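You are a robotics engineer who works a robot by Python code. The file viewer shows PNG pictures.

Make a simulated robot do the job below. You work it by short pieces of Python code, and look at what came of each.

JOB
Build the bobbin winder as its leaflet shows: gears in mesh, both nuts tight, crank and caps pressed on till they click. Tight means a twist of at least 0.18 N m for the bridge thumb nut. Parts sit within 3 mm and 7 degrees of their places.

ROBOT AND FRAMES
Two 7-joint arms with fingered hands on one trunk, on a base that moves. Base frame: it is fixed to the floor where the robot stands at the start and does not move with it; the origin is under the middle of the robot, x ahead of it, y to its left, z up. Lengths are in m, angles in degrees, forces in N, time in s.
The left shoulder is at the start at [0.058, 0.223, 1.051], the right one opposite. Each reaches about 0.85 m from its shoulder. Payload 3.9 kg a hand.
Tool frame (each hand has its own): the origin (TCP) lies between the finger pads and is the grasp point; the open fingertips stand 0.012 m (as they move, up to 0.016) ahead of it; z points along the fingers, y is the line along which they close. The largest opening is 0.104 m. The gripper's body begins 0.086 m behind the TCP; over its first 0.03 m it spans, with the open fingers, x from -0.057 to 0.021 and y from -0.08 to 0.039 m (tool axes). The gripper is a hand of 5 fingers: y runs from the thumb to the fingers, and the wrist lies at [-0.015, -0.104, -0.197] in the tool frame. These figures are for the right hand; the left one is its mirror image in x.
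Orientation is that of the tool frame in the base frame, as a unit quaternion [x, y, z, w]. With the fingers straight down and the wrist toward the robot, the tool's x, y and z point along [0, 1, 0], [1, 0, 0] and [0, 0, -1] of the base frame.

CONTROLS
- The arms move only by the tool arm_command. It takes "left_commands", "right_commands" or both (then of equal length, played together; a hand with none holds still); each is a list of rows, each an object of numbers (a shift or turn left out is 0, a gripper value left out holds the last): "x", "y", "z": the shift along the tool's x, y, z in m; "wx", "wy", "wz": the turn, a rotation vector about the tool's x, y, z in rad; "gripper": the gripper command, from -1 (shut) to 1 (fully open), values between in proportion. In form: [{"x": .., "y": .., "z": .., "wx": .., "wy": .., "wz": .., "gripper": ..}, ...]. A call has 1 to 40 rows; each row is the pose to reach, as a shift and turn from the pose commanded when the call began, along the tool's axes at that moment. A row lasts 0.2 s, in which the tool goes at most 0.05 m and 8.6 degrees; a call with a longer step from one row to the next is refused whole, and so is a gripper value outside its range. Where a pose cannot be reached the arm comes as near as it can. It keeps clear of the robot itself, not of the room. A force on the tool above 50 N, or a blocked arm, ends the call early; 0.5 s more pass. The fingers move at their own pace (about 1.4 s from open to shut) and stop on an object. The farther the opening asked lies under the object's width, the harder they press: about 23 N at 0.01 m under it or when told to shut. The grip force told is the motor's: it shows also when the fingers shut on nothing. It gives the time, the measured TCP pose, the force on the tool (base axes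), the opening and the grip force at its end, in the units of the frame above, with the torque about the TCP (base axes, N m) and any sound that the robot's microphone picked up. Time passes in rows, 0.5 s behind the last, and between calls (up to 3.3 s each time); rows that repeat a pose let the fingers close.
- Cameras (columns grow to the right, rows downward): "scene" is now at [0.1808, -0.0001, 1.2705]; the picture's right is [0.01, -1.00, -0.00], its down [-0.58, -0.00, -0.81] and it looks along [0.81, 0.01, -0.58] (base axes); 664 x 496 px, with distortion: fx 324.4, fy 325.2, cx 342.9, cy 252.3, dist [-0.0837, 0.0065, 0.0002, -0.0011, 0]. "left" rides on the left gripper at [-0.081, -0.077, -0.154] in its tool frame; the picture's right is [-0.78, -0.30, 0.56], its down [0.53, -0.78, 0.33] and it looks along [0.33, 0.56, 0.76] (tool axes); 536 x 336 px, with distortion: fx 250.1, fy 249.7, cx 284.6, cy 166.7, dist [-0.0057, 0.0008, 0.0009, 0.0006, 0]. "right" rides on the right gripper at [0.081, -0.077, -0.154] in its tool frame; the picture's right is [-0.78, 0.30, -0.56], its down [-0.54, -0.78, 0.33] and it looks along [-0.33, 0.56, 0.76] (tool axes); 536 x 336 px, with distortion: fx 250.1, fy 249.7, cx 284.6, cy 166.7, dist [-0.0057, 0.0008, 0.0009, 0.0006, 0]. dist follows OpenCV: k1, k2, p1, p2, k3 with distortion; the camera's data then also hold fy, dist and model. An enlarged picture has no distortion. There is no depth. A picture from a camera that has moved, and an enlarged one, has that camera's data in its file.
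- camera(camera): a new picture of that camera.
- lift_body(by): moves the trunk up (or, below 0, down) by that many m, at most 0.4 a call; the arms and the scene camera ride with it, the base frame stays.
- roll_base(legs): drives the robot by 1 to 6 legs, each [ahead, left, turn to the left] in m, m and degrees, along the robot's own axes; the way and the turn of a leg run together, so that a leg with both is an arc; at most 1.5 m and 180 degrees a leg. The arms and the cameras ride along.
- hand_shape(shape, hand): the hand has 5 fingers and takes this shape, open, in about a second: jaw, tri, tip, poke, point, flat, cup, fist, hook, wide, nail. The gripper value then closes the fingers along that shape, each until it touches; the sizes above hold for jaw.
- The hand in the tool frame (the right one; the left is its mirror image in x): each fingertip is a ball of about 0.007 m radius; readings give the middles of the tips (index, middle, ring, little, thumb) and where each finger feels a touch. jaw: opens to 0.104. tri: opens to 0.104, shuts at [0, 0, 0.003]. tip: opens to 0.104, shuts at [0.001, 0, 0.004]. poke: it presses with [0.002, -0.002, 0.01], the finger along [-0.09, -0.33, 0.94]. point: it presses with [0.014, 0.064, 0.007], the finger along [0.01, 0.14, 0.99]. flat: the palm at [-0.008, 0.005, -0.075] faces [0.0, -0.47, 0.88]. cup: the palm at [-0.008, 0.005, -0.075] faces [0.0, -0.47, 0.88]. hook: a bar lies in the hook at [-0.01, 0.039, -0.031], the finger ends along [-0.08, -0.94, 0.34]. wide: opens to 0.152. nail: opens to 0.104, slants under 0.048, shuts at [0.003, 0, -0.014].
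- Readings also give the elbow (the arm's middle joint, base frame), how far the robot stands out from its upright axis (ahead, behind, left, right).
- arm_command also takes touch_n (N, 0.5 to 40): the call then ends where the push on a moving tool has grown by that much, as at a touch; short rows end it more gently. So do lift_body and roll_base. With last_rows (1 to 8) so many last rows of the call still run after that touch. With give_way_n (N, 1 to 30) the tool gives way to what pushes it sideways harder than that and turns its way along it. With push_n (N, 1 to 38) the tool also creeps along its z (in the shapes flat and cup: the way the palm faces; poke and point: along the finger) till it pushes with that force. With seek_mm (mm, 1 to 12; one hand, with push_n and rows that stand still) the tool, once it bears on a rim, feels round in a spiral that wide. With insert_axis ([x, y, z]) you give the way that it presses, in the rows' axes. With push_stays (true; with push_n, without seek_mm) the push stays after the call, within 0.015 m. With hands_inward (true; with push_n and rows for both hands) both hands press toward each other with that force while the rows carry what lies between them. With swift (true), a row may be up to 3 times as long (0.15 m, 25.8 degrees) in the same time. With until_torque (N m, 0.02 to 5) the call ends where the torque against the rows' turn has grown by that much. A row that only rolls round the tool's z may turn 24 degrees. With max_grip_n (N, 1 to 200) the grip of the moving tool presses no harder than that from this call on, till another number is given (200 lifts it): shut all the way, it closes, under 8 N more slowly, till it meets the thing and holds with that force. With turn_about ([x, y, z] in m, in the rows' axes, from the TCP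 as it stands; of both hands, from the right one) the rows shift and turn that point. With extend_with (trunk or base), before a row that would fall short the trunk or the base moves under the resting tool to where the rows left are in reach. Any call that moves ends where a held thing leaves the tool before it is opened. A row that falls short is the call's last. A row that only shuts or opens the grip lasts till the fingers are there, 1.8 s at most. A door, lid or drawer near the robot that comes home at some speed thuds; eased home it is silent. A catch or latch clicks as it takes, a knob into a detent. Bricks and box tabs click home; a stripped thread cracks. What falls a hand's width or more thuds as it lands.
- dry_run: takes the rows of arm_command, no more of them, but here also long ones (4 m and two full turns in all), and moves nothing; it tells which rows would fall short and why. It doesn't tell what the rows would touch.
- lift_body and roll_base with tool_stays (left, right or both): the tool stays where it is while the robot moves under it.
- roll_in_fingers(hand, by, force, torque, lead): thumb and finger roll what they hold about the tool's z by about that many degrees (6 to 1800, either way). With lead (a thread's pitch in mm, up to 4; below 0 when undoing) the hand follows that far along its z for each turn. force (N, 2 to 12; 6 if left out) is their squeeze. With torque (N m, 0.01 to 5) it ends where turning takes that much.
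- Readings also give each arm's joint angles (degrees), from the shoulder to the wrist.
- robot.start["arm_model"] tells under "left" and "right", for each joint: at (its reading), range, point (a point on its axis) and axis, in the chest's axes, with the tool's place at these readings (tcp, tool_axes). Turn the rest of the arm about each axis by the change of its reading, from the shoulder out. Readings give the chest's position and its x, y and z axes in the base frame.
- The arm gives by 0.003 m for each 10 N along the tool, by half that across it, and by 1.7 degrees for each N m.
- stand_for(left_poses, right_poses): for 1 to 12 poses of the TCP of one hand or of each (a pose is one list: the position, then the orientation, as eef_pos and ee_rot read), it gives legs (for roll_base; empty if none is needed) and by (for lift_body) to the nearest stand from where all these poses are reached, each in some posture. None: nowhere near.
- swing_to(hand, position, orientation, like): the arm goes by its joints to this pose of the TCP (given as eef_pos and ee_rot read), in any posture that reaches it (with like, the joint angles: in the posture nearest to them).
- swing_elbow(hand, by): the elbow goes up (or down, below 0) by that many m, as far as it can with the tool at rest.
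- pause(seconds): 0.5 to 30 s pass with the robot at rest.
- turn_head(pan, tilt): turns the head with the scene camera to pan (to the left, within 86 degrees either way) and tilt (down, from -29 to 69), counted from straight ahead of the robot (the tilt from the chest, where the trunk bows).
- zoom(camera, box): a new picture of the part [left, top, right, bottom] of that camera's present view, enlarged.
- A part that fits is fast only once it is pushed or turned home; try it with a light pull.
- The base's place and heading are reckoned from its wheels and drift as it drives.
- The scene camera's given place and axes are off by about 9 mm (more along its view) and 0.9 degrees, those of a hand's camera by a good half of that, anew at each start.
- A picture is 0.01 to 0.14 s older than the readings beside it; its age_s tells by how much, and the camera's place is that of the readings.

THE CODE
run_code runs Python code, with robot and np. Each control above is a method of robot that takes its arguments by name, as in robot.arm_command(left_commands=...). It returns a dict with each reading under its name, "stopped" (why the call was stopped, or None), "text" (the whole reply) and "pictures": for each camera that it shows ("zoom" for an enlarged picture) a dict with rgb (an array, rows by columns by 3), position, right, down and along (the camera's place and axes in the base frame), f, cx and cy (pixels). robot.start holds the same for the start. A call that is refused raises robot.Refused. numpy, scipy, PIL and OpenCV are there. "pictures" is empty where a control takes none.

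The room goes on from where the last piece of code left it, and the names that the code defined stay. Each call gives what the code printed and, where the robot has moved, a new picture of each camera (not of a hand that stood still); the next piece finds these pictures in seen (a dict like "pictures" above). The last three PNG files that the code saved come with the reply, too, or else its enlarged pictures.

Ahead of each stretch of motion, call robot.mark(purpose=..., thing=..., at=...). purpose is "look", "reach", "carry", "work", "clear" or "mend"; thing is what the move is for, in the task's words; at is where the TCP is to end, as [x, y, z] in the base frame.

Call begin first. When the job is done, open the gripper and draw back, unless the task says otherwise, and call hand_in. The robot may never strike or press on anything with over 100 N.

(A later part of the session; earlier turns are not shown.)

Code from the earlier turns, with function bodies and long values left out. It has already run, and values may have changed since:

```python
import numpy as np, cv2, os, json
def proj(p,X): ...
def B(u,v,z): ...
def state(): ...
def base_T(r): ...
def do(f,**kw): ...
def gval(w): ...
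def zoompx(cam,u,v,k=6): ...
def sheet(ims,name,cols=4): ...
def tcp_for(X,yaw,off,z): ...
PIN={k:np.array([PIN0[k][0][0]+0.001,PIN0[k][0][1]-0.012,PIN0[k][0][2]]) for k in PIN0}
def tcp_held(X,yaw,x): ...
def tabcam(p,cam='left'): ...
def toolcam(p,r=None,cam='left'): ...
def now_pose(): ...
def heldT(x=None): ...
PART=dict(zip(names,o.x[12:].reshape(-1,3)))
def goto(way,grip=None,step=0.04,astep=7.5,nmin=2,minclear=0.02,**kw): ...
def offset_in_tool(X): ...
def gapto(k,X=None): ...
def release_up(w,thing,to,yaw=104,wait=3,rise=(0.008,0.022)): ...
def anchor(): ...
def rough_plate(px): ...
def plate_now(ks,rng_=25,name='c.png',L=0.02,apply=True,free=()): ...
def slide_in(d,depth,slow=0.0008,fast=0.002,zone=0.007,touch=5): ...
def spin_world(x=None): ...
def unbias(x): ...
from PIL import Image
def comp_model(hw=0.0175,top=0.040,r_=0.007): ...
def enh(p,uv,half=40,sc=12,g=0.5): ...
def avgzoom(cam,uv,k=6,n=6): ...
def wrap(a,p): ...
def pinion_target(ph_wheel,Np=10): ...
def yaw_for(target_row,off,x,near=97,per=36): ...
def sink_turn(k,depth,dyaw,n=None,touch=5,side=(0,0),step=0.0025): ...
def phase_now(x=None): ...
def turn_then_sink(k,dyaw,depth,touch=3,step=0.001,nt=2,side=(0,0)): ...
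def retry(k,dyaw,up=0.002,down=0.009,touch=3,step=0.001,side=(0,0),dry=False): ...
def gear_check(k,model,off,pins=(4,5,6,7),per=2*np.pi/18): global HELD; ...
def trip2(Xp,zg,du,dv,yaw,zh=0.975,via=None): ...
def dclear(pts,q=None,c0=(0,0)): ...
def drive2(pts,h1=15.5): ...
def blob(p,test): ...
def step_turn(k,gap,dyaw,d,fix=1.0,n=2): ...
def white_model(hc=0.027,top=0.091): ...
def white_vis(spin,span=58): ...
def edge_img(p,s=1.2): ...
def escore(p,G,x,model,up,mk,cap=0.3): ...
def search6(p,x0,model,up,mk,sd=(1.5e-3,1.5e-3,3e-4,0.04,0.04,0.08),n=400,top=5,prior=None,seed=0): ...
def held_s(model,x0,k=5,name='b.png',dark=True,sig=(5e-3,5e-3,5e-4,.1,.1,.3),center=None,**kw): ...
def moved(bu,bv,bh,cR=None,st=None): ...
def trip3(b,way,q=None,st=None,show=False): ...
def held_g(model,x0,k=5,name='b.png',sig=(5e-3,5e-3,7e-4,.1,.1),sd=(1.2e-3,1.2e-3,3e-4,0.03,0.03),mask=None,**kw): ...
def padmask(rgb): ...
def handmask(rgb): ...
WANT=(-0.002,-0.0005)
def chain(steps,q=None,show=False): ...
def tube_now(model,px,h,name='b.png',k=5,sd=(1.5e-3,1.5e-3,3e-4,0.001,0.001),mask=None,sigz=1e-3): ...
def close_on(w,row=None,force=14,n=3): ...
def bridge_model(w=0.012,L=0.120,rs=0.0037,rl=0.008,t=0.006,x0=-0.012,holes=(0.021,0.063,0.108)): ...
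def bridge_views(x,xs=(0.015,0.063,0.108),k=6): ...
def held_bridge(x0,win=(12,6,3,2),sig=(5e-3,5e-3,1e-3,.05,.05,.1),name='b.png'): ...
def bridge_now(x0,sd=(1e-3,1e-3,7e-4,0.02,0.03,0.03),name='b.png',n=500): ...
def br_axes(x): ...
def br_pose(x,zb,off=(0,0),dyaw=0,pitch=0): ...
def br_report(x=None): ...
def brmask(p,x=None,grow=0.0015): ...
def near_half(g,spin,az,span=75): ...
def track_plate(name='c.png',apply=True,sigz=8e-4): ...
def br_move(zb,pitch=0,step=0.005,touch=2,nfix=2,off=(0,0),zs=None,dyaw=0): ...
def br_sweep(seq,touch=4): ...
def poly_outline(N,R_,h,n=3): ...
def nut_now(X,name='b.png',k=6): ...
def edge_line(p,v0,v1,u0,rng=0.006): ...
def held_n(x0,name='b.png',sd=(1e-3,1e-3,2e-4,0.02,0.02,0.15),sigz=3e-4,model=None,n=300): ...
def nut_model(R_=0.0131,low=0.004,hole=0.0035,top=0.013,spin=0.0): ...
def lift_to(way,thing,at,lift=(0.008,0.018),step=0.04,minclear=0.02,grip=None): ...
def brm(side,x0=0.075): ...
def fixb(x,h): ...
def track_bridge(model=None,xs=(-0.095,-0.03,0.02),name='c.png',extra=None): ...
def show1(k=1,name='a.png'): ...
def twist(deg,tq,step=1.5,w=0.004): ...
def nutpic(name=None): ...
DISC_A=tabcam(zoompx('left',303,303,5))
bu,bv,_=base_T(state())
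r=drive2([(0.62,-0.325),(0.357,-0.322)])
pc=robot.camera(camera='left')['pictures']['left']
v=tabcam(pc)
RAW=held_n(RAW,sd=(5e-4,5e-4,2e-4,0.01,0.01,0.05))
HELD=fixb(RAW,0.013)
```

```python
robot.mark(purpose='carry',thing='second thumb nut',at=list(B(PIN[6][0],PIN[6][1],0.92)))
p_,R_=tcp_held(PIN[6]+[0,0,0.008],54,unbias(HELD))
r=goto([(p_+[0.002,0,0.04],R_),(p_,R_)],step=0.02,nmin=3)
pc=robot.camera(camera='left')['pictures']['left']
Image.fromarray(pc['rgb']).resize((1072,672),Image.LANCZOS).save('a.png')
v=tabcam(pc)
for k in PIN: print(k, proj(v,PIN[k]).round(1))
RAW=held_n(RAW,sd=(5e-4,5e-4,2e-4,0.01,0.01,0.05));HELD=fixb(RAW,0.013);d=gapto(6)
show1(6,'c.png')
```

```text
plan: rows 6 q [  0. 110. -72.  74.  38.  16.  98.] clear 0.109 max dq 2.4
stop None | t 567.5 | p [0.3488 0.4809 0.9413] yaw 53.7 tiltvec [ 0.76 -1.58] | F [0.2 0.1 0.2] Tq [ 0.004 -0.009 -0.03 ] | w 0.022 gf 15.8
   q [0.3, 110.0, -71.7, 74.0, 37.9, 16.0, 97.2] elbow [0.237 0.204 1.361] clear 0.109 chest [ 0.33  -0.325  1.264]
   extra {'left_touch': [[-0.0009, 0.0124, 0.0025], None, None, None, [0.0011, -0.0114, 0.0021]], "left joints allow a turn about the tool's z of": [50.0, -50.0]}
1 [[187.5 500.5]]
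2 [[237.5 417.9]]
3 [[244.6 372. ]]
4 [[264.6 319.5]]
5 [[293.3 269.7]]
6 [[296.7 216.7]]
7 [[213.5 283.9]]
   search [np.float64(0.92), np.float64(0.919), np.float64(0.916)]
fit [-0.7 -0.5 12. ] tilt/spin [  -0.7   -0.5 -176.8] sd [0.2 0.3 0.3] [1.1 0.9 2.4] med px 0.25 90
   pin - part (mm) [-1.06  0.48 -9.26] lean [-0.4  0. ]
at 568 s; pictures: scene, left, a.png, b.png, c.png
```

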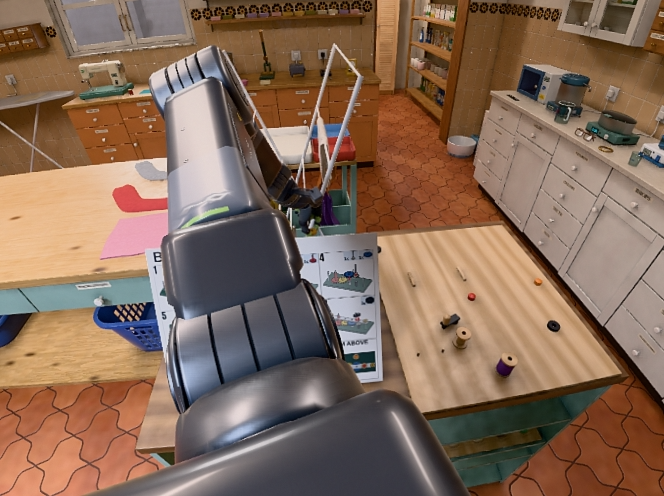

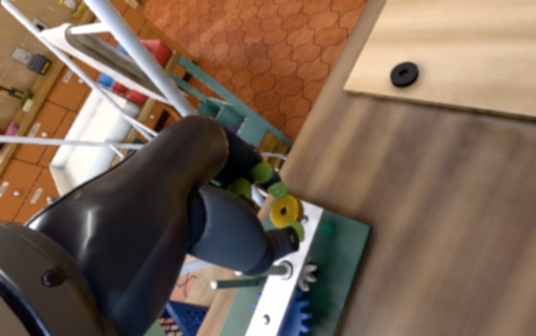

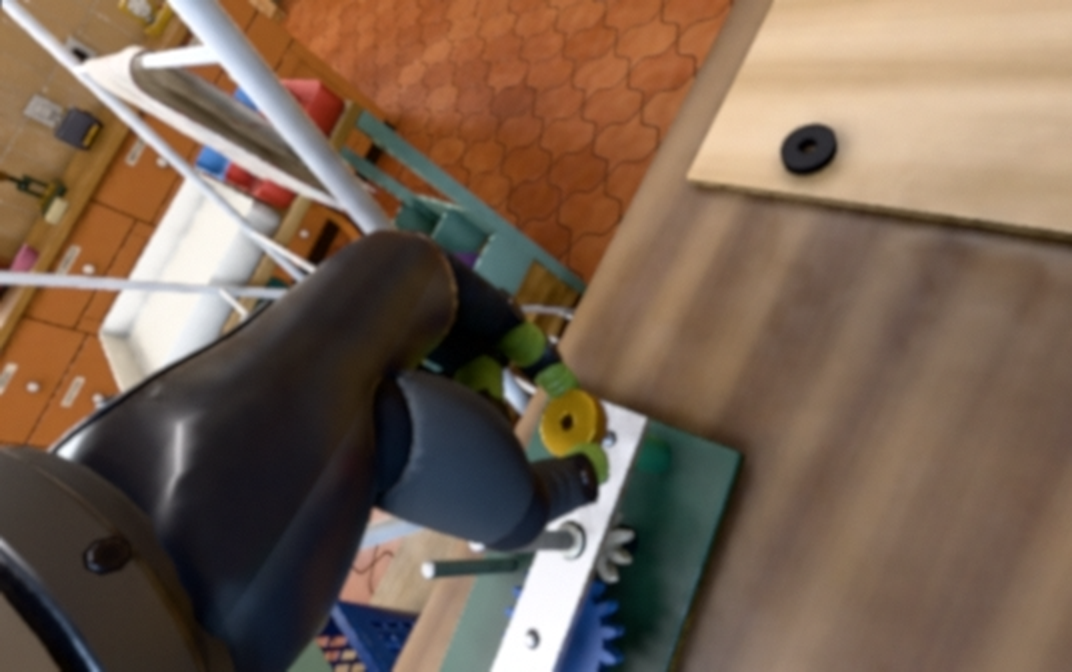

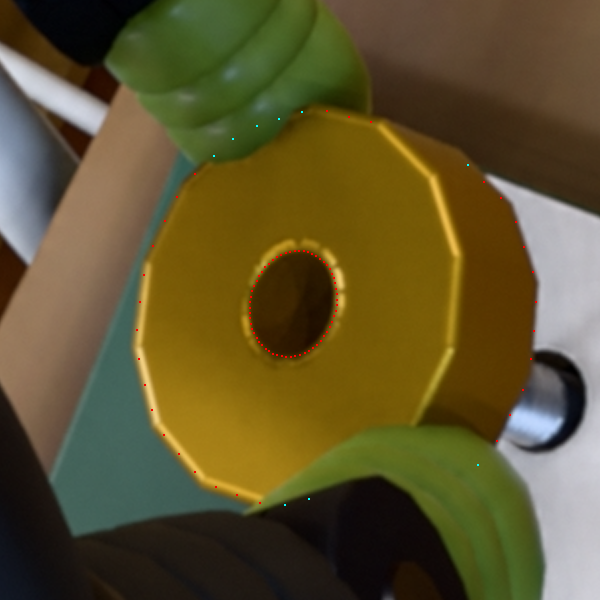

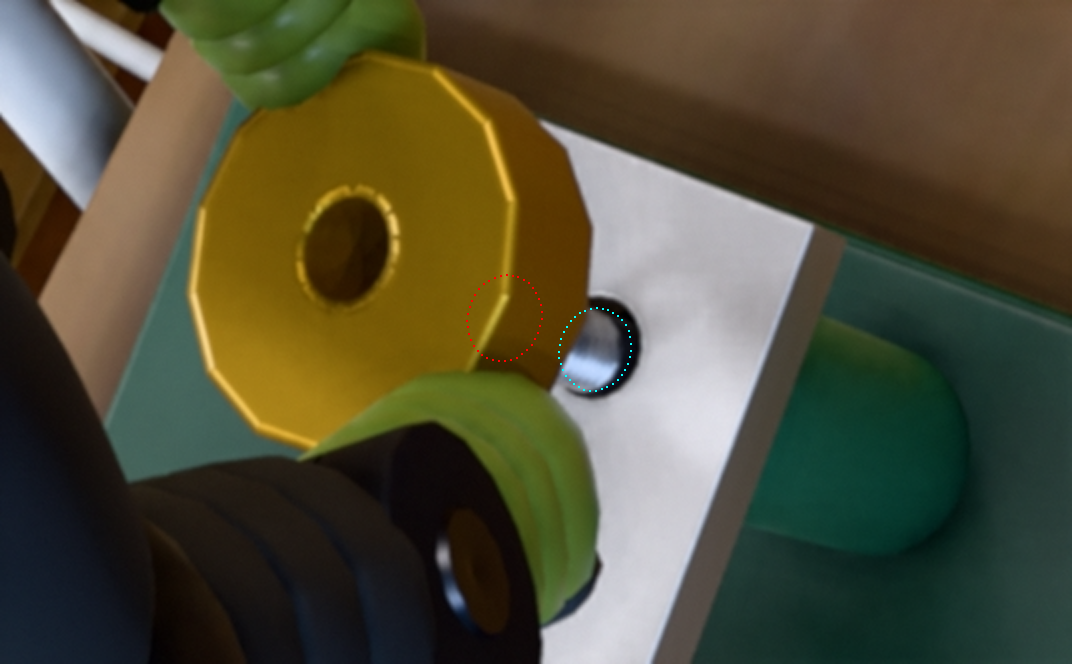

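```python
x=plate_now([4,7],L=0.003,name='a.png')
d=gapto(6)
show1(6,'c.png')
```

```text
plate [0.2389 0.4683 0.9107] row 6.69 tilt [ 0.06 -0.  ] moved [-0.3 -0.4  1.4] resid [-0.4 -0.2  0.5  0.3  1.1 -0.2  0.3 -0. ] 
   pin - part (mm) [-1.31 -0.17 -7.85] lean [-0.4  0. ]
at 568 s; pictures: a.png, c.png
```

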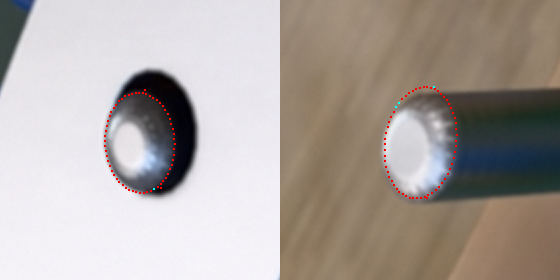

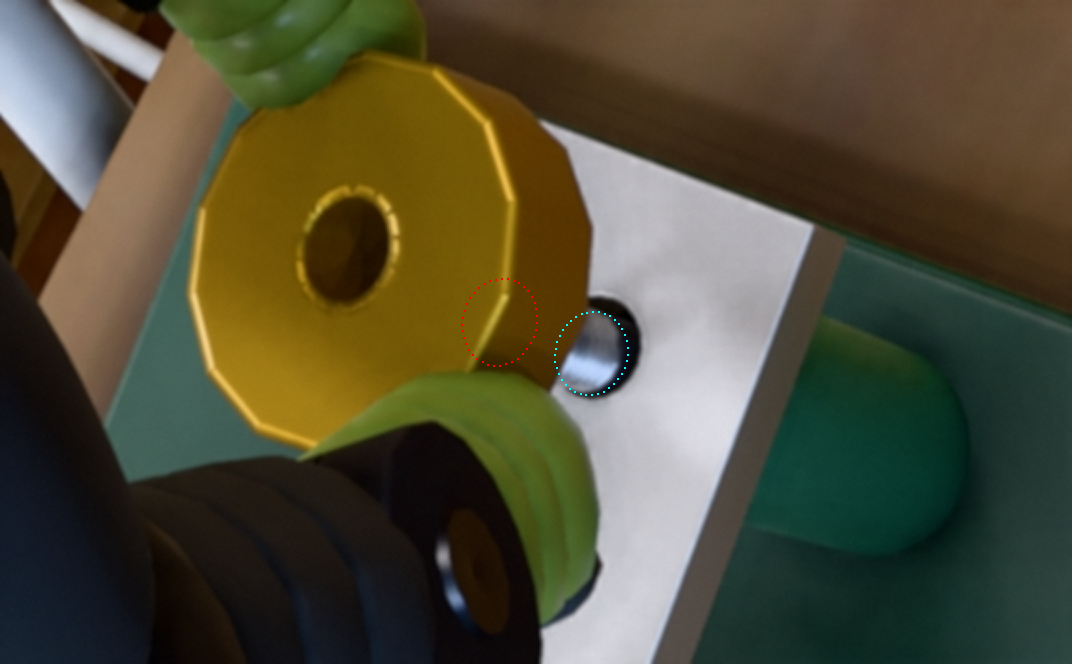

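```python
r=step_turn(6,0.002,0,d)
x=plate_now([4,7],L=0.003,name=None)
RAW=held_n(RAW,sd=(5e-4,5e-4,2e-4,0.01,0.01,0.05),name=None);HELD=fixb(RAW,0.013);d=gapto(6)
show1(6,'c.png')
if np.hypot(*d[:2])<0.0016:
    z0=now_pose()[0][2]
    r=slide_in(d*[0.8,0.8,1],0.0125,touch=2.5)
    print('sank',(z0-now_pose()[0][2])*1e3)
    x=plate_now([4,7],L=0.003,name=None)
    RAW=held_n(RAW,sigz=1e-3);HELD=fixb(RAW,0.013);d=gapto(6)
```

```text
stop None | t 568.4 | p [0.3468 0.4801 0.935 ] yaw 54.0 tiltvec [ 0.42 -1.54] | F [0.8 0.8 0.1] Tq [ 0.035 -0.028  0.   ] | w 0.022 gf 16.3
   q [0.2, 109.3, -71.7, 73.7, 37.8, 15.6, 96.8] elbow [0.236 0.207 1.354] clear 0.106 chest [ 0.33  -0.325  1.264]
   extra {'left_touch': [[-0.0006, 0.0123, 0.0033], None, None, None, [0.0016, -0.012, 0.0019]], "left joints allow a turn about the tool's z of": [50.0, -50.0]}
   plate [0.2393 0.4679 0.9099] row 7.12 tilt [ 0.02 -0.  ] moved [ 0.4 -0.4 -0.8] resid [-0.1  0.1  0.1 -0.1  0.   0.7  0.1 -0. ] 
   search [np.float64(0.924), np.float64(0.924), np.float64(0.921)]
fit [-0.9 -0.5 11.8] tilt/spin [  -0.8   -0.7 -176.2] sd [0.2 0.3 0.3] [1.1 0.9 2.4] med px 0.31 91
   pin - part (mm) [ 0.58  0.97 -1.41] lean [-0.2 -0. ]
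stop stopped in row 14 (left hand): the force on the tool changed by as much as was asked; the commanded pose now lies on the row's line, as far along as the tool got | t 572.2 | p [0.3467 0.4828 0.9224] yaw 53.9 tiltvec [ 0.3  -1.53] | F [ 0.6 -0.5  0.2] Tq [ 0.036 -0.006 -0.02 ] | w 0.0219 gf 15.8
   q [0.1, 107.0, -71.3, 71.9, 37.5, 15.3, 96.3] elbow [0.238 0.211 1.342] clear 0.099 chest [ 0.33  -0.325  1.264]
   extra {'left_touch': [[-0.0014, 0.0116, 0.0027], None, None, None, [0.0004, -0.0117, 0.0024]], "left joints allow a turn about the tool's z of": [50.0, -110.0], 'stopped in row 14 (left hand)': "the force on the tool changed by as much as was asked; the commanded pose now lies on the row's line, as far along as the tool got"}
sank 13.109066135648217
   plate [0.2404 0.4669 0.9103] row 6.73 tilt [0.02 0.  ] moved [ 1.1 -1.   0.4] resid [-0.1 -0.2  0.2  0.2  0.6 -0.7  0.1  0. ] 
   search [np.float64(0.908), np.float64(0.904), np.float64(0.893)]
fit [-1.4 -0.9 11. ] tilt/spin [  -2.    -0.5 -182.4] sd [0.4 0.4 0.6] [1.2 0.9 2.6] med px 0.28 87
   pin - part (mm) [ 0.72 -1.73 11.28] lean [-0.7 -1.1]
at 572 s; pictures: scene, left, c.png, b.png
```

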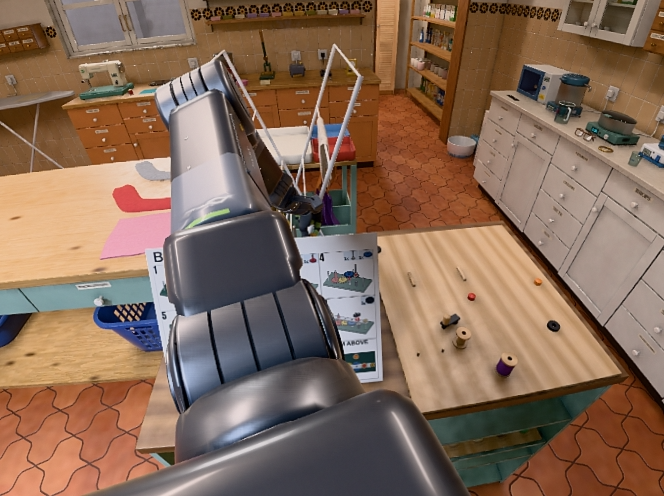

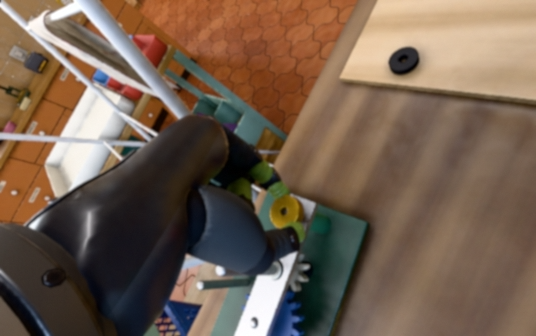

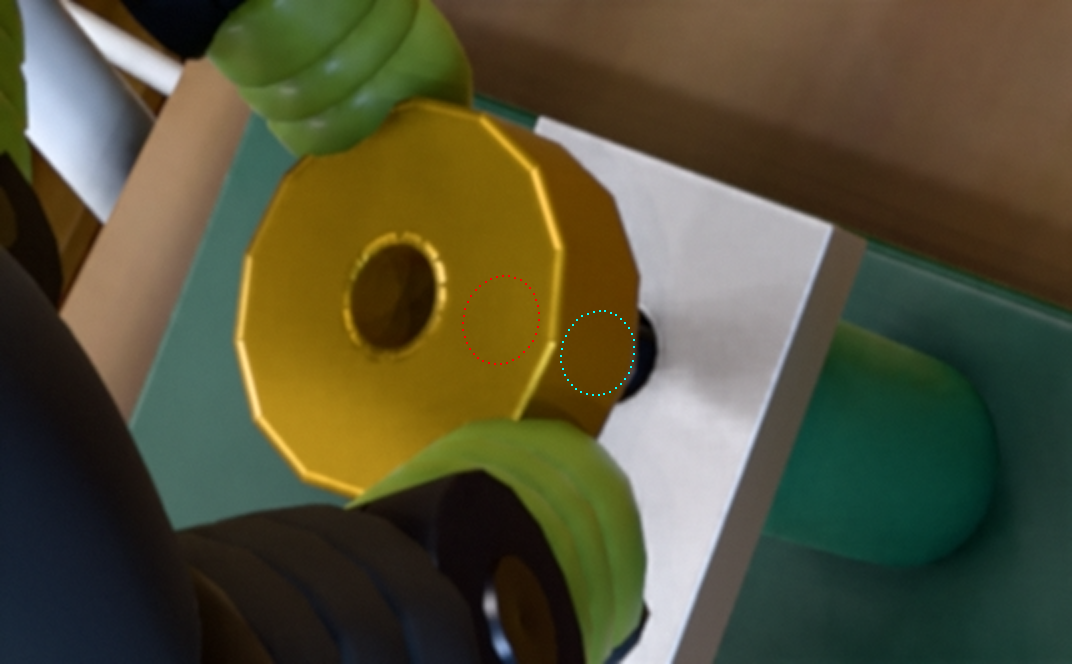

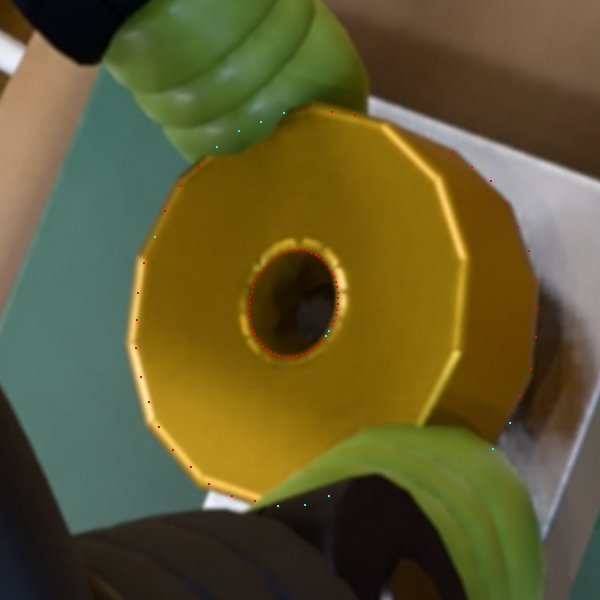

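```python
robot.mark(purpose='work',thing='second thumb nut',at=list(B(PIN[6][0],PIN[6][1],0.919)))
p0=now_pose()[0].copy()
r=do('roll_in_fingers',hand='left',by=880,lead=1.1,torque=0.08,force=7)
print('moved',(now_pose()[0]-p0)*1e3)
x=plate_now([4,7],L=0.003,name=None)
RAW=held_n(RAW,sigz=1.5e-3,sd=(1.5e-3,1.5e-3,1e-3,0.01,0.01,0.25));HELD=fixb(RAW,0.013);d=gapto(6)
```

```text
stop None | t 623.7 | p [0.3465 0.4839 0.9192] yaw 53.9 tiltvec [ 0.29 -1.64] | F [-0.1  0.4 -0.1] Tq [ 0.013 -0.005  0.01 ] | w 0.0307 gf 0.1
   q [0.4, 106.6, -71.5, 71.7, 37.6, 15.1, 96.0] elbow [0.236 0.209 1.34 ] clear 0.098 chest [ 0.33  -0.325  1.264]
   extra {'fingers rolled': 880.0, 'strokes': 26}
moved [ 0.1222  0.2209 -1.9663]
   plate [0.2404 0.468  0.9106] row 7.08 tilt [ 0.08 -0.01] moved [0.  1.1 0.3] resid [-0.4 -0.   0.5  0.1  0.9  0.6  0.4 -0. ] 
   search [np.float64(0.995), np.float64(0.994), np.float64(0.982)]
fit [-2.  -0.9  9.9] tilt/spin [  -2.1    1.  -199.8] sd [0.4 0.4 0.6] [0.8 0.7 2. ] med px 0.21 99
   pin - part (mm) [ 0.11  0.07 12.4 ] lean [ 0.4 -2. ]
at 624 s; pictures: scene, left, b.png
```

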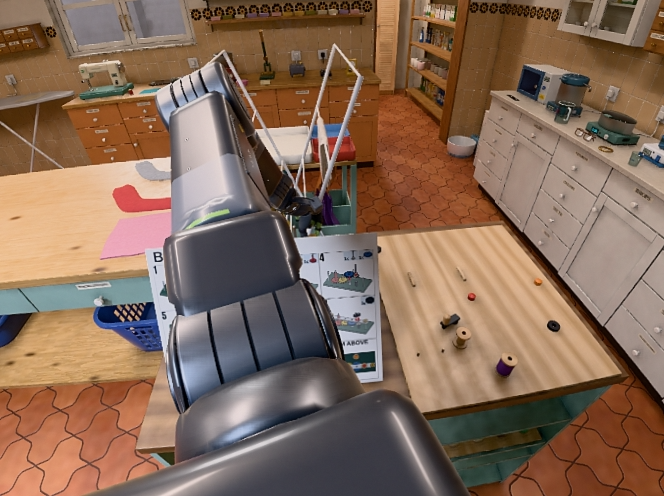

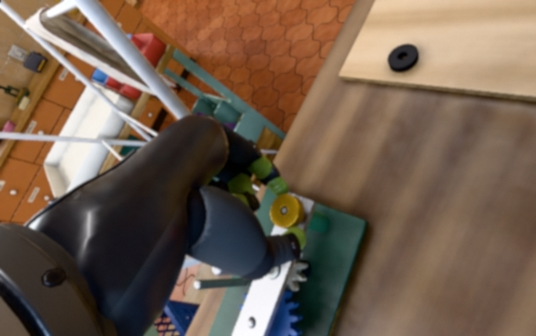

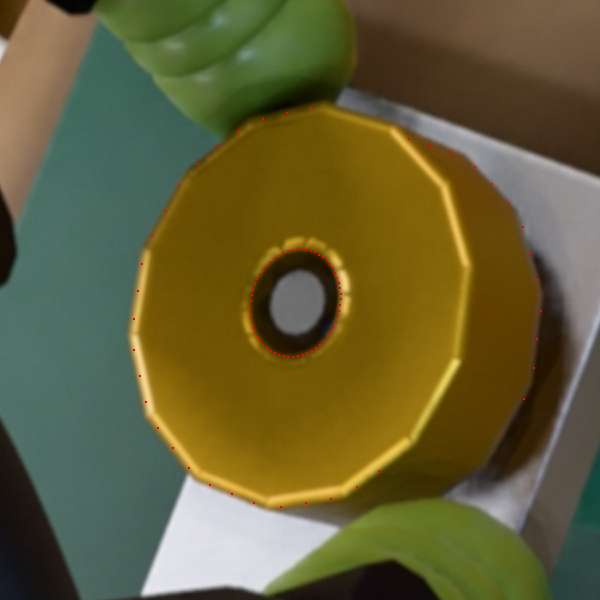

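```python
r=do('roll_in_fingers',hand='left',by=380,torque=0.08,force=7)
x=plate_now([4,7],L=0.003,name=None)
RAW=held_n(RAW,sigz=1.5e-3,sd=(1.5e-3,1.5e-3,1e-3,0.01,0.01,0.25));HELD=fixb(RAW,0.013);d=gapto(6)
```

```text
stop the twist at the wrist rose to the torque asked for | t 636.8 | p [0.3468 0.4839 0.9193] yaw 53.9 tiltvec [ 0.29 -1.64] | F [ 0.4  0.6 -0.5] Tq [-0.006 -0.036 -0.01 ] | w 0.0244 gf 0.1
   q [0.4, 106.6, -71.4, 71.7, 37.6, 15.1, 96.0] elbow [0.236 0.209 1.34 ] clear 0.098 chest [ 0.33  -0.325  1.264]
   extra {'left_mean force': [-0.11, -0.34, 0.19], 'right_mean force': [-0.15, 0.09, -0.06], 'fingers rolled': 186.0, 'strokes': 5}
   plate [0.2404 0.4681 0.9107] row 7.13 tilt [ 0.06 -0.  ] moved [-0.   0.1  0.1] resid [-0.3 -0.1  0.5  0.2  1.   0.1  0.4 -0. ] 
   search [np.float64(0.995), np.float64(0.99), np.float64(0.99)]
fit [-1.8 -1.1 10.4] tilt/spin [  -2.4    1.4 -181.6] sd [0.3 0.4 0.6] [0.9 0.7 2. ] med px 0.21 99
   pin - part (mm) [ 0.1   0.24 12.77] lean [ 0.5 -2.5]
at 637 s; pictures: scene, left, b.png
```

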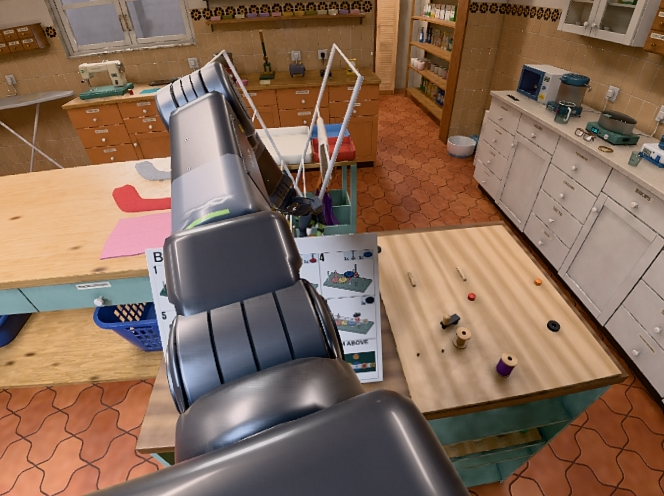

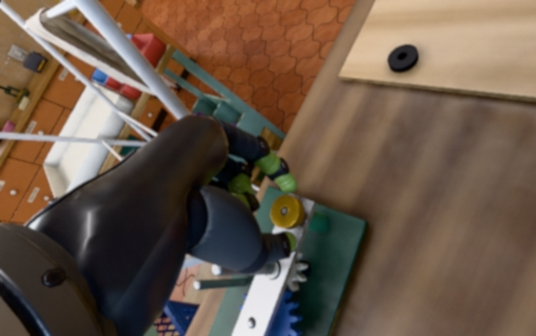

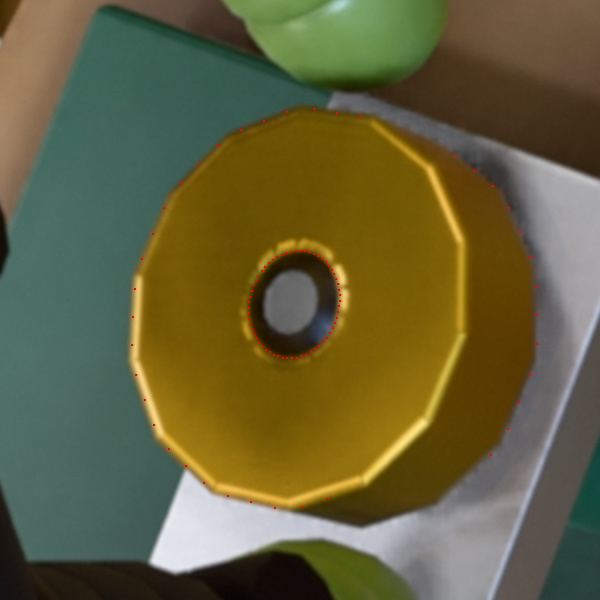

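```python
bN,_=heldT(HELD);print(bN,PIN[6])
Xn=np.r_[(bN[:2]+PIN[6][:2])/2,PIN[6][2]-0.0135]
zc=now_pose()[0][2]+0.0015
P1=tcp_for(Xn,74,WANT,zc)
robot.mark(purpose='reach',thing='second thumb nut',at=list(B(*P1)))
r=goto([(now_pose()[0]+[0,0,0.006],54),(P1+[0,0,0.012],68)],step=0.008)
r=do('hand_shape',shape='tri',hand='left')
r=goto([(P1+[0,0,0.012],74),(P1,74)],grip=gval(0.04),step=0.004,nmin=2,touch_n=3)
print(r['left_fingertips'])
x=plate_now([4,7],L=0.003,name=None)
RAW=held_n(np.r_[offset_in_tool(np.r_[PIN[6][:2],PIN[6][2]-0.0135]),0,0,np.radians(-177)],sigz=1.5e-3,sd=(1.5e-3,1.5e-3,1e-3,0.01,0.01,0.25));HELD=fixb(RAW,0.013);d=gapto(6)
print('pin in tool',offset_in_tool(np.r_[PIN[6][:2],PIN[6][2]-0.0135])*1e3)
```

```text
[0.3475 0.4812 0.909 ] [0.3476 0.4815 0.9217]
   plan: rows 5 q [  1. 111. -70.  80.  44.   0. 100.] clear 0.094 max dq 4.7
stop None | t 638.4 | p [0.3455 0.4813 0.9328] yaw 68.2 tiltvec [ 0.35 -0.22] | F [-0.7  0.1  0.3] Tq [0.009 0.004 0.04 ] | w 0.0289 gf 0.1
   q [1.3, 110.4, -70.1, 79.7, 44.5, 1.1, 100.4] elbow [0.234 0.205 1.361] clear 0.094 chest [ 0.33  -0.325  1.264]
   extra {"left joints allow a turn about the tool's z of": [70.0, -80.0]}
stop None | t 639.3 | p [0.3457 0.4813 0.9325] yaw 68.1 tiltvec [ 0.35 -0.22] | F [ 0.3  0.  -0.4] Tq [ 0.036 -0.006  0.03 ] | w 0.0957 gf 0.1
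   q [1.2, 110.4, -70.1, 79.7, 44.4, 1.2, 100.4] elbow [0.234 0.205 1.361] clear 0.094 chest [ 0.33  -0.325  1.264]
   plan: rows 6 q [  1. 109. -68.  81.  46.  -6. 103.] clear 0.085 max dq 3.1
stop None | t 641.1 | p [0.3438 0.4828 0.9209] yaw 73.7 tiltvec [-0.13  0.22] | F [-0.2 -0.7  0. ] Tq [-0.026  0.01  -0.02 ] | w 0.0404 gf 0.0
   q [1.8, 108.7, -68.8, 80.3, 45.8, -5.3, 102.3] elbow [0.233 0.204 1.348] clear 0.085 chest [ 0.33  -0.325  1.264]
   extra {"left joints allow a turn about the tool's z of": [80.0, -120.0]}
[[-0.0089, 0.0271, 0.0039], [0.009, 0.0272, 0.0037], [0.0248, -0.0073, -0.0544], [0.0359, -0.0082, -0.0608], [0.0001, -0.0278, 0.0026]]
   plate [0.2388 0.4685 0.9083] row 10.15 tilt [-0.04 -0.  ] moved [-1.6  0.4 -2.4] resid [ 0.2  0.5 -0.3 -0.6 -2.   5.3 -0.2 -0. ] BAD FIT
Traceback (most recent call last):
  File "code275", line 10, in <module>
    x=plate_now([4,7],L=0.003,name=None)
  File "code121", line 39, in plate_now
    LAST['plateobs']=ob;assert ok
                               ^^
AssertionError
at 641 s; pictures: scene, left, 1799_zoom.png, 1800_zoom.png
```

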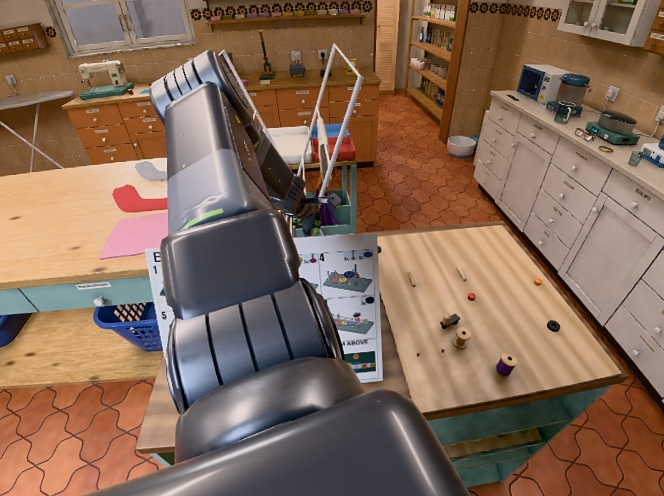

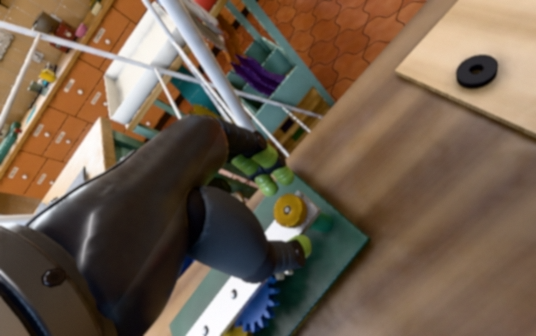

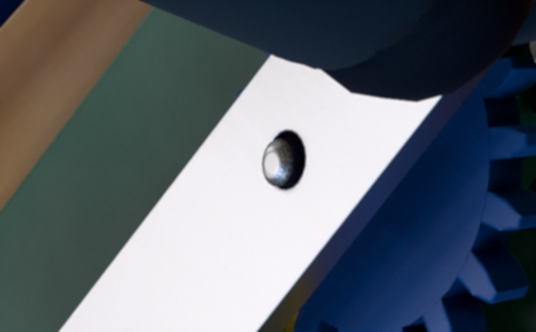

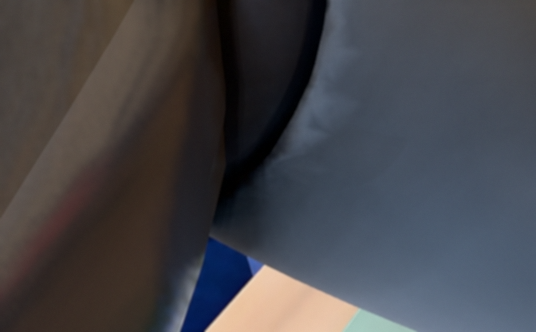

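```python
o=offset_in_tool(np.r_[PIN[6][:2],PIN[6][2]-0.0135]);print(o*1e3)
RAW=held_n(np.r_[o,0,0,np.radians(-177)],sigz=1.5e-3,sd=(1.5e-3,1.5e-3,1e-3,0.01,0.01,0.25),n=500)
vt=toolcam(robot.camera(camera='left')['pictures']['left'])
```

```text
[-3.4001 -1.1494 12.6482]
   search [np.float64(0.97), np.float64(0.969), np.float64(0.959)]
fit [-3.6 -1.1 12.4] tilt/spin [  -0.4    0.6 -162.2] sd [0.4 0.4 0.6] [0.9 0.9 2.1] med px 0.22 94
at 641 s; pictures: b.png
```

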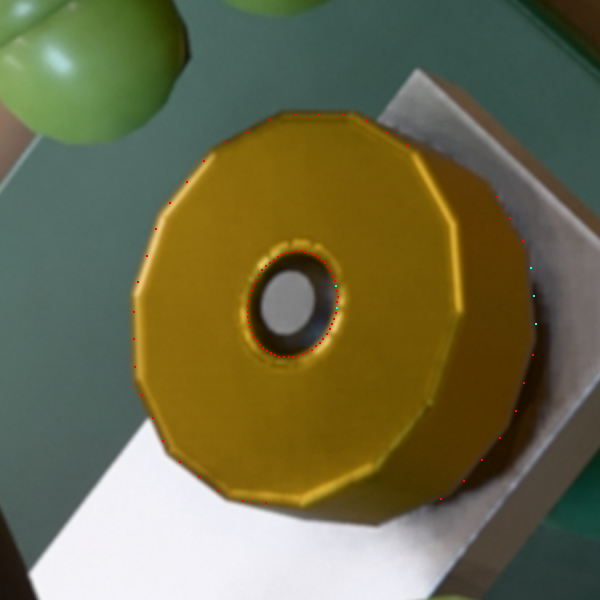

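```python
robot.mark(purpose='work',thing='second thumb nut',at=list(B(*now_pose()[0])))
r=close_on(0.007,dict(x=float(RAW[0]-WANT[0]),y=float(RAW[1]-WANT[1]),z=0.0),force=24,n=2)
t=r['left_touch'];assert t[0] and t[1] and t[4],t
A=nutpic()
r=twist(39,0.255)
Bp=nutpic()
sheet([A,Bp],'a.png',2)
```

```text
stop None | t 642.8 | p [0.3461 0.4809 0.9201] yaw 73.7 tiltvec [-0.02  0.23] | F [-0.8 -1.6  0.3] Tq [ 0.008 -0.018 -0.06 ] | w 0.0173 gf 23.1
   q [2.1, 108.7, -68.7, 80.6, 45.6, -5.7, 102.3] elbow [0.233 0.204 1.348] clear 0.084 chest [ 0.33  -0.325  1.264]
   extra {'left_mean force': [-1.18, -1.47, -0.21], 'left_touch': [[-0.0067, 0.0116, 0.0045], [0.0072, 0.0121, 0.004], None, None, [-0.0012, -0.0114, 0.0039]], 'right_mean force': [-0.12, 0.38, -0.08], "left joints allow a turn about the tool's z of": [80.0, -120.0]}
   tips [[-0.0092, 0.0151, 0.0037], [0.0087, 0.0158, 0.0031], [0.025, -0.0073, -0.0622], [0.0359, -0.008, -0.0683], [0.0009, -0.0166, 0.0028]]
stop None | t 649.2 | p [0.3444 0.4817 0.9206] yaw 35.4 tiltvec [-0.3  0.2] | F [-3.8  0.9 -0.6] Tq [ 0.008 -0.018  0.2  ] | w 0.0169 gf 23.2
   q [6.4, 103.8, -76.2, 64.3, 30.3, 28.9, 85.8] elbow [0.224 0.211 1.323] clear 0.103 chest [ 0.329 -0.325  1.264]
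   extra {'left_touch': [[-0.0057, 0.0111, 0.0035], [0.0062, 0.0122, 0.004], None, None, [-0.0001, -0.0117, 0.003]], "left joints allow a turn about the tool's z of": [40.0, -160.0]}
at 649 s; pictures: scene, left, a.png
```

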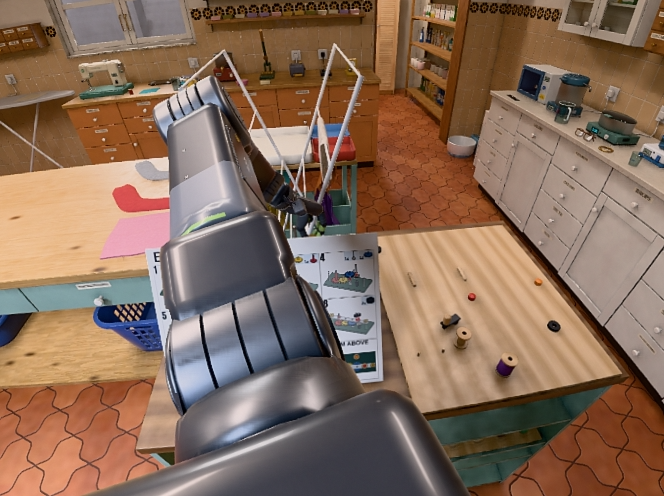

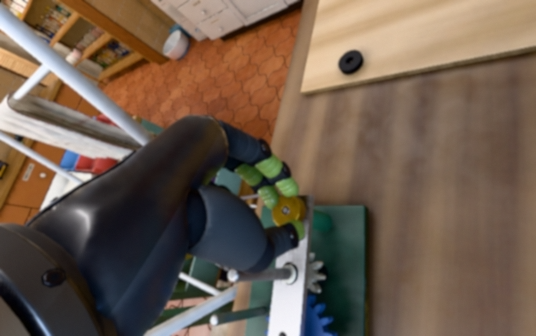

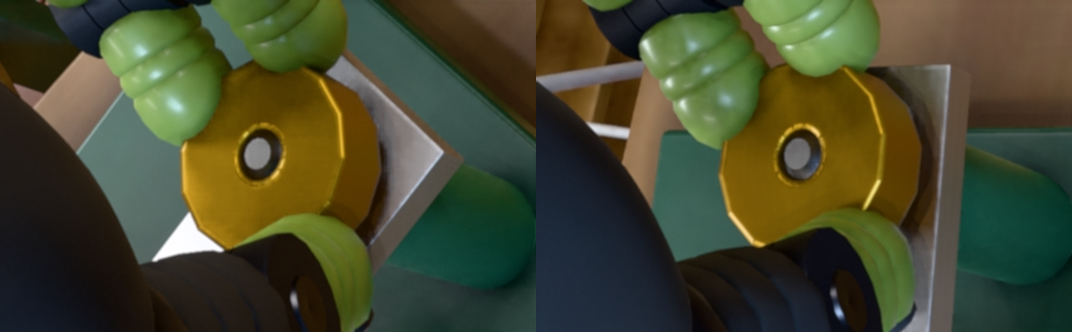

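```python
rows=[dict(gripper=gval(0.033))]*2+[dict(wz=-np.radians(a),gripper=gval(0.033)) for a in (5,13,21,27,30)]
r=do('arm_command',left_commands=rows)
o=np.r_[RAW[:3]];o[:2]=WANT
RAW=held_n(np.r_[o,0,0,np.radians(-177)],sigz=1.0e-3,sd=(1.5e-3,1.5e-3,1e-3,0.01,0.01,0.25),n=500)
```

```text
stop None | t 651.8 | p [0.3458 0.4821 0.9197] yaw 65.4 tiltvec [0.   0.11] | F [ 1.6 -0.4  0.9] Tq [ 0.026 -0.01  -0.04 ] | w 0.0343 gf 0.0
   q [3.4, 108.2, -71.2, 78.1, 41.5, 1.8, 99.3] elbow [0.23  0.204 1.351] clear 0.088 chest [ 0.33  -0.327  1.264]
   extra {"left joints allow a turn about the tool's z of": [70.0, -130.0]}
   search [np.float64(0.985), np.float64(0.984), np.float64(0.978)]
fit [-1.9 -0.7 12.2] tilt/spin [  -0.5   -0.1 -172.3] sd [0.3 0.4 0.5] [0.9 0.8 2.1] med px 0.19 97
at 652 s; pictures: scene, left, b.png
```

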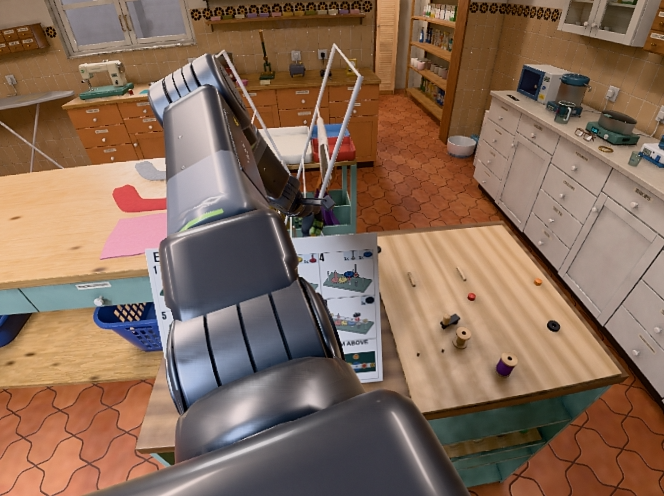

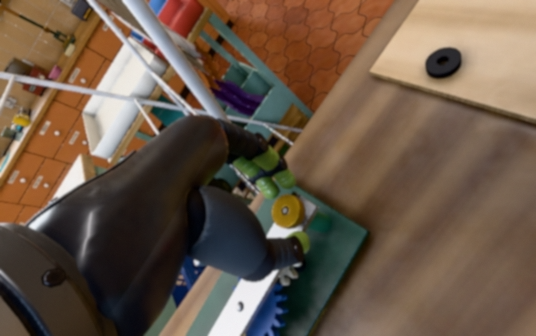

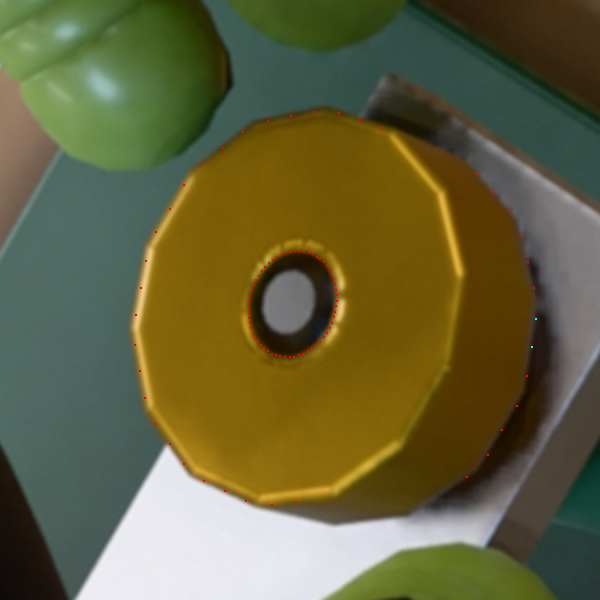

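```python
r=close_on(0.007,None,force=24,n=2)
t=r['left_touch'];assert t[0] and t[1] and t[4],t
A=nutpic()
r=twist(28,0.255,step=1.4)
Bp=nutpic()
sheet([A,Bp],'a.png',2)
r=do('pause',seconds=0.5)
```

```text
stop None | t 653.2 | p [0.3458 0.4808 0.9201] yaw 65.2 tiltvec [-0.11  0.  ] | F [ 0.3 -1.7  1.2] Tq [ 0.041  0.007 -0.02 ] | w 0.0176 gf 16.2
   q [3.4, 108.2, -71.2, 78.1, 41.5, 1.8, 99.2] elbow [0.23  0.204 1.351] clear 0.088 chest [ 0.33  -0.327  1.264]
   extra {'left_mean force': [-0.36, -0.81, 0.12], 'left_touch': [[-0.0057, 0.0113, 0.0037], [0.008, 0.0118, 0.0047], None, None, [-0.0001, -0.0103, 0.0033]], 'right_mean force': [0.19, 0.08, 0.09], "left joints allow a turn about the tool's z of": [70.0, -130.0]}
   tips [[-0.0081, 0.0147, 0.0032], [0.0089, 0.0157, 0.0037], [0.0254, -0.0061, -0.0621], [0.0361, -0.0081, -0.0672], [-0.0007, -0.016, 0.0023]]
stop stopped in row 20 (left hand): the torque grew by the amount asked; the commanded pose is now the measured one | t 660.6 | p [0.3478 0.4787 0.9186] yaw 38.8 tiltvec [ 0.17 -0.28] | F [ 0.2 -1.8  1.6] Tq [-0.009 -0.004  0.32 ] | w 0.0156 gf 23.5
   q [6.1, 104.4, -76.0, 66.5, 32.4, 26.1, 86.8] elbow [0.227 0.213 1.327] clear 0.1 chest [ 0.33  -0.327  1.264]
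   extra {'left_touch': [[-0.0043, 0.0109, 0.0027], [0.0081, 0.0135, 0.0045], None, None, [0.0024, -0.0113, 0.0026]], "left joints allow a turn about the tool's z of": [40.0, -150.0], 'stopped in row 20 (left hand)': 'the torque grew by the amount asked; the commanded pose is now the measured one'}
stop None | t 661.2 | p [0.3478 0.4787 0.9186] yaw 38.8 tiltvec [ 0.2  -0.16] | F [-0.5 -3.3  1.3] Tq [ 0.017 -0.014  0.27 ] | w 0.0156 gf 22.6
   q [6.1, 104.4, -76.0, 66.5, 32.4, 26.1, 86.8] elbow [0.227 0.213 1.327] clear 0.1 chest [ 0.33  -0.327  1.264]
   extra {'left_mean force': [-2.06, -2.48, 0.44], 'left_touch': [[-0.0039, 0.0113, 0.0026], [0.0066, 0.0136, 0.0038], None, None, [0.0023, -0.011, 0.0033]], 'right_mean force': [0.32, -0.08, 0.26]}
at 661 s; pictures: scene, left, a.png
```

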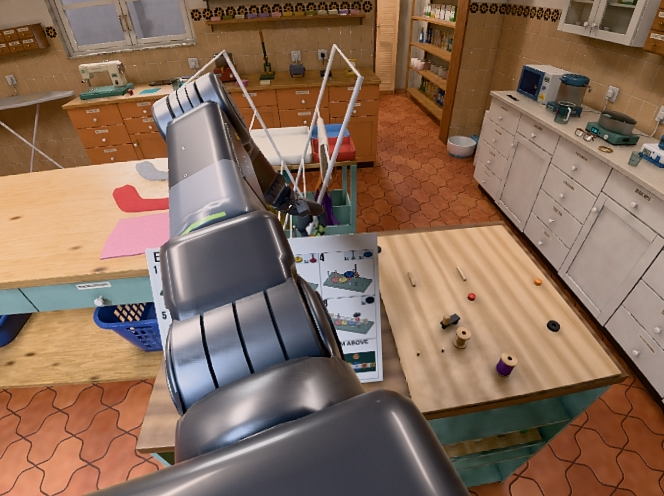

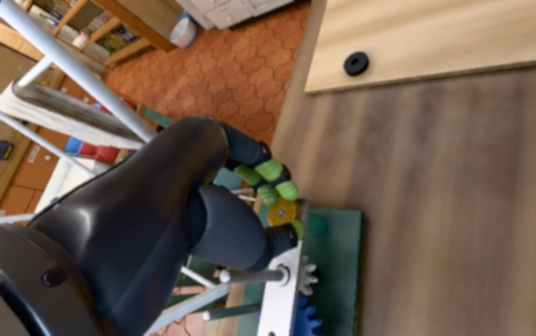

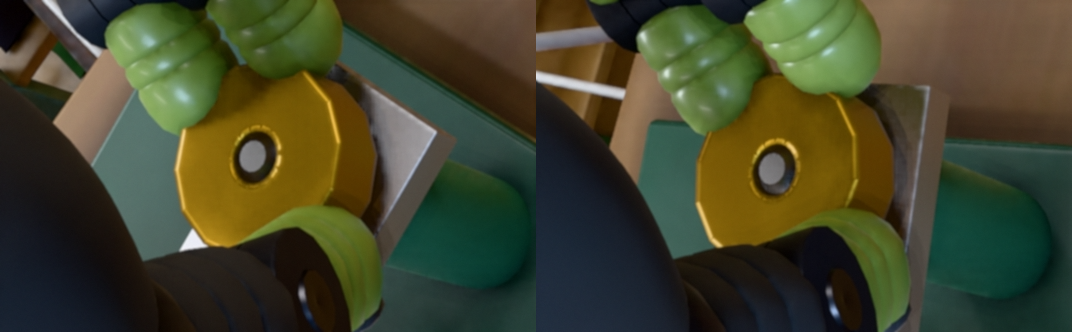

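```python
D1=PART['disc1']
for yaw in (50,65,80):
    print('---',yaw)
    chain([('a',[(np.array([0.36,0.48,0.95]),50),(np.r_[D1[:2],0.91],yaw)]),('a',[(np.r_[D1[:2],0.86],yaw)]),('a',[(np.r_[D1[:2],0.90],yaw),(np.array([0.36,0.476,1.0]),85),(np.r_[PIN[5][:2],0.99],92)]),('a',[(np.r_[PIN[5][:2],0.92],92)])])
```

```text
--- 50
  arm rows 8 q [-58. 116. -14.  65.  31.   8. 117.] elbow [0.35 0.22 1.32] clear 0.091 margin 8 dq 16.4
  arm rows 2 q [-76. 113.   4.  59.  31.   7. 114.] elbow [0.35 0.22 1.28] clear 0.064 margin -10 dq 9.9
  arm rows 10 q [-15. 124. -68.  89.  44.  -4. 133.] elbow [0.28 0.18 1.43] clear 0.074 margin 23 dq 11.1
  arm rows 2 q [-11. 112. -65.  84.  39. -12. 132.] elbow [0.26 0.21 1.37] clear 0.076 margin 35 dq 5.9
--- 65
  arm rows 8 q [-60. 124. -19.  69.  46.   1. 124.] elbow [0.39 0.21 1.34] clear 0.081 margin 6 dq 16.8
  arm rows 2 q [-74. 120.  -5.  63.  44.  -2. 122.] elbow [0.39 0.22 1.29] clear 0.057 margin -8 dq 7.6
  arm rows 10 q [-14. 124. -68.  89.  48.  -4. 128.] elbow [0.28 0.18 1.43] clear 0.066 margin 23 dq 8.7
  arm rows 2 q [ -8. 112. -67.  84.  42. -12. 127.] elbow [0.25 0.21 1.37] clear 0.076 margin 35 dq 6.1
--- 80
  arm rows 8 q [-68. 136. -29.  70.  67.   1. 133.] elbow [0.46 0.18 1.33] clear 0.069 margin -2 dq 17.8
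  arm rows 2 q [-77. 132. -17.  64.  65.  -3. 132.] elbow [0.45 0.2  1.29] clear 0.045 margin -11 dq 5.7
  arm rows 10 q [-13. 124. -68.  89.  53.  -5. 123.] elbow [0.28 0.18 1.43] clear 0.054 margin 23 dq 10.2
  arm rows 2 q [ -5. 111. -68.  84.  45. -13. 123.] elbow [0.24 0.2  1.37] clear 0.076 margin 36 dq 6.2
at 661 s; pictures: none, as the robot has not moved
```

```python
r=release_up(0.044,'second thumb nut',np.array([0.363,0.481,0.96]),yaw=62,wait=3,rise=(0.008,0.02))
v=tabcam(robot.camera(camera='left')['pictures']['left']);pz=zoompx('left',*proj(v,PIN[6])[0],4);sheet([pz['rgb']],'a.png',1)
robot.mark(purpose='reach',thing='black disc',at=list(B(D1[0],D1[1],0.86)))
r=drive2([(0.532,-0.321)])
```

```text
plan [ -4. 114. -66.  80.  39.   6. 105.] 0.1 4.8
stop None | t 664.8 | p [0.3627 0.4827 0.9593] yaw 61.5 tiltvec [-0.34  0.01] | F [ 1.   0.2 -0.2] Tq [-0.015 -0.04   0.   ] | w 0.044 gf 0.1
   q [-4.4, 114.2, -65.8, 80.0, 38.3, 6.5, 104.5] elbow [0.248 0.199 1.382] clear 0.107 chest [ 0.33  -0.327  1.264]
   extra {"left joints allow a turn about the tool's z of": [60.0, -110.0]}
stop None | t 666.5 | p [0.5266 0.4797 0.9598] yaw 61.9 tiltvec [0. 0.] | F [ 0.1  0.3 -0.4] Tq [ 0.021 -0.023  0.01 ] | w 0.044 gf 0.1
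   q [-4.4, 114.1, -65.9, 79.7, 38.3, 6.9, 104.5] elbow [0.417 0.196 1.381] clear 0.11 chest [ 0.498 -0.327  1.264]
   base [ 0.5323 -0.3185 15.4985] min clear 0.106
at 666 s; pictures: scene, right, left, a.png
```

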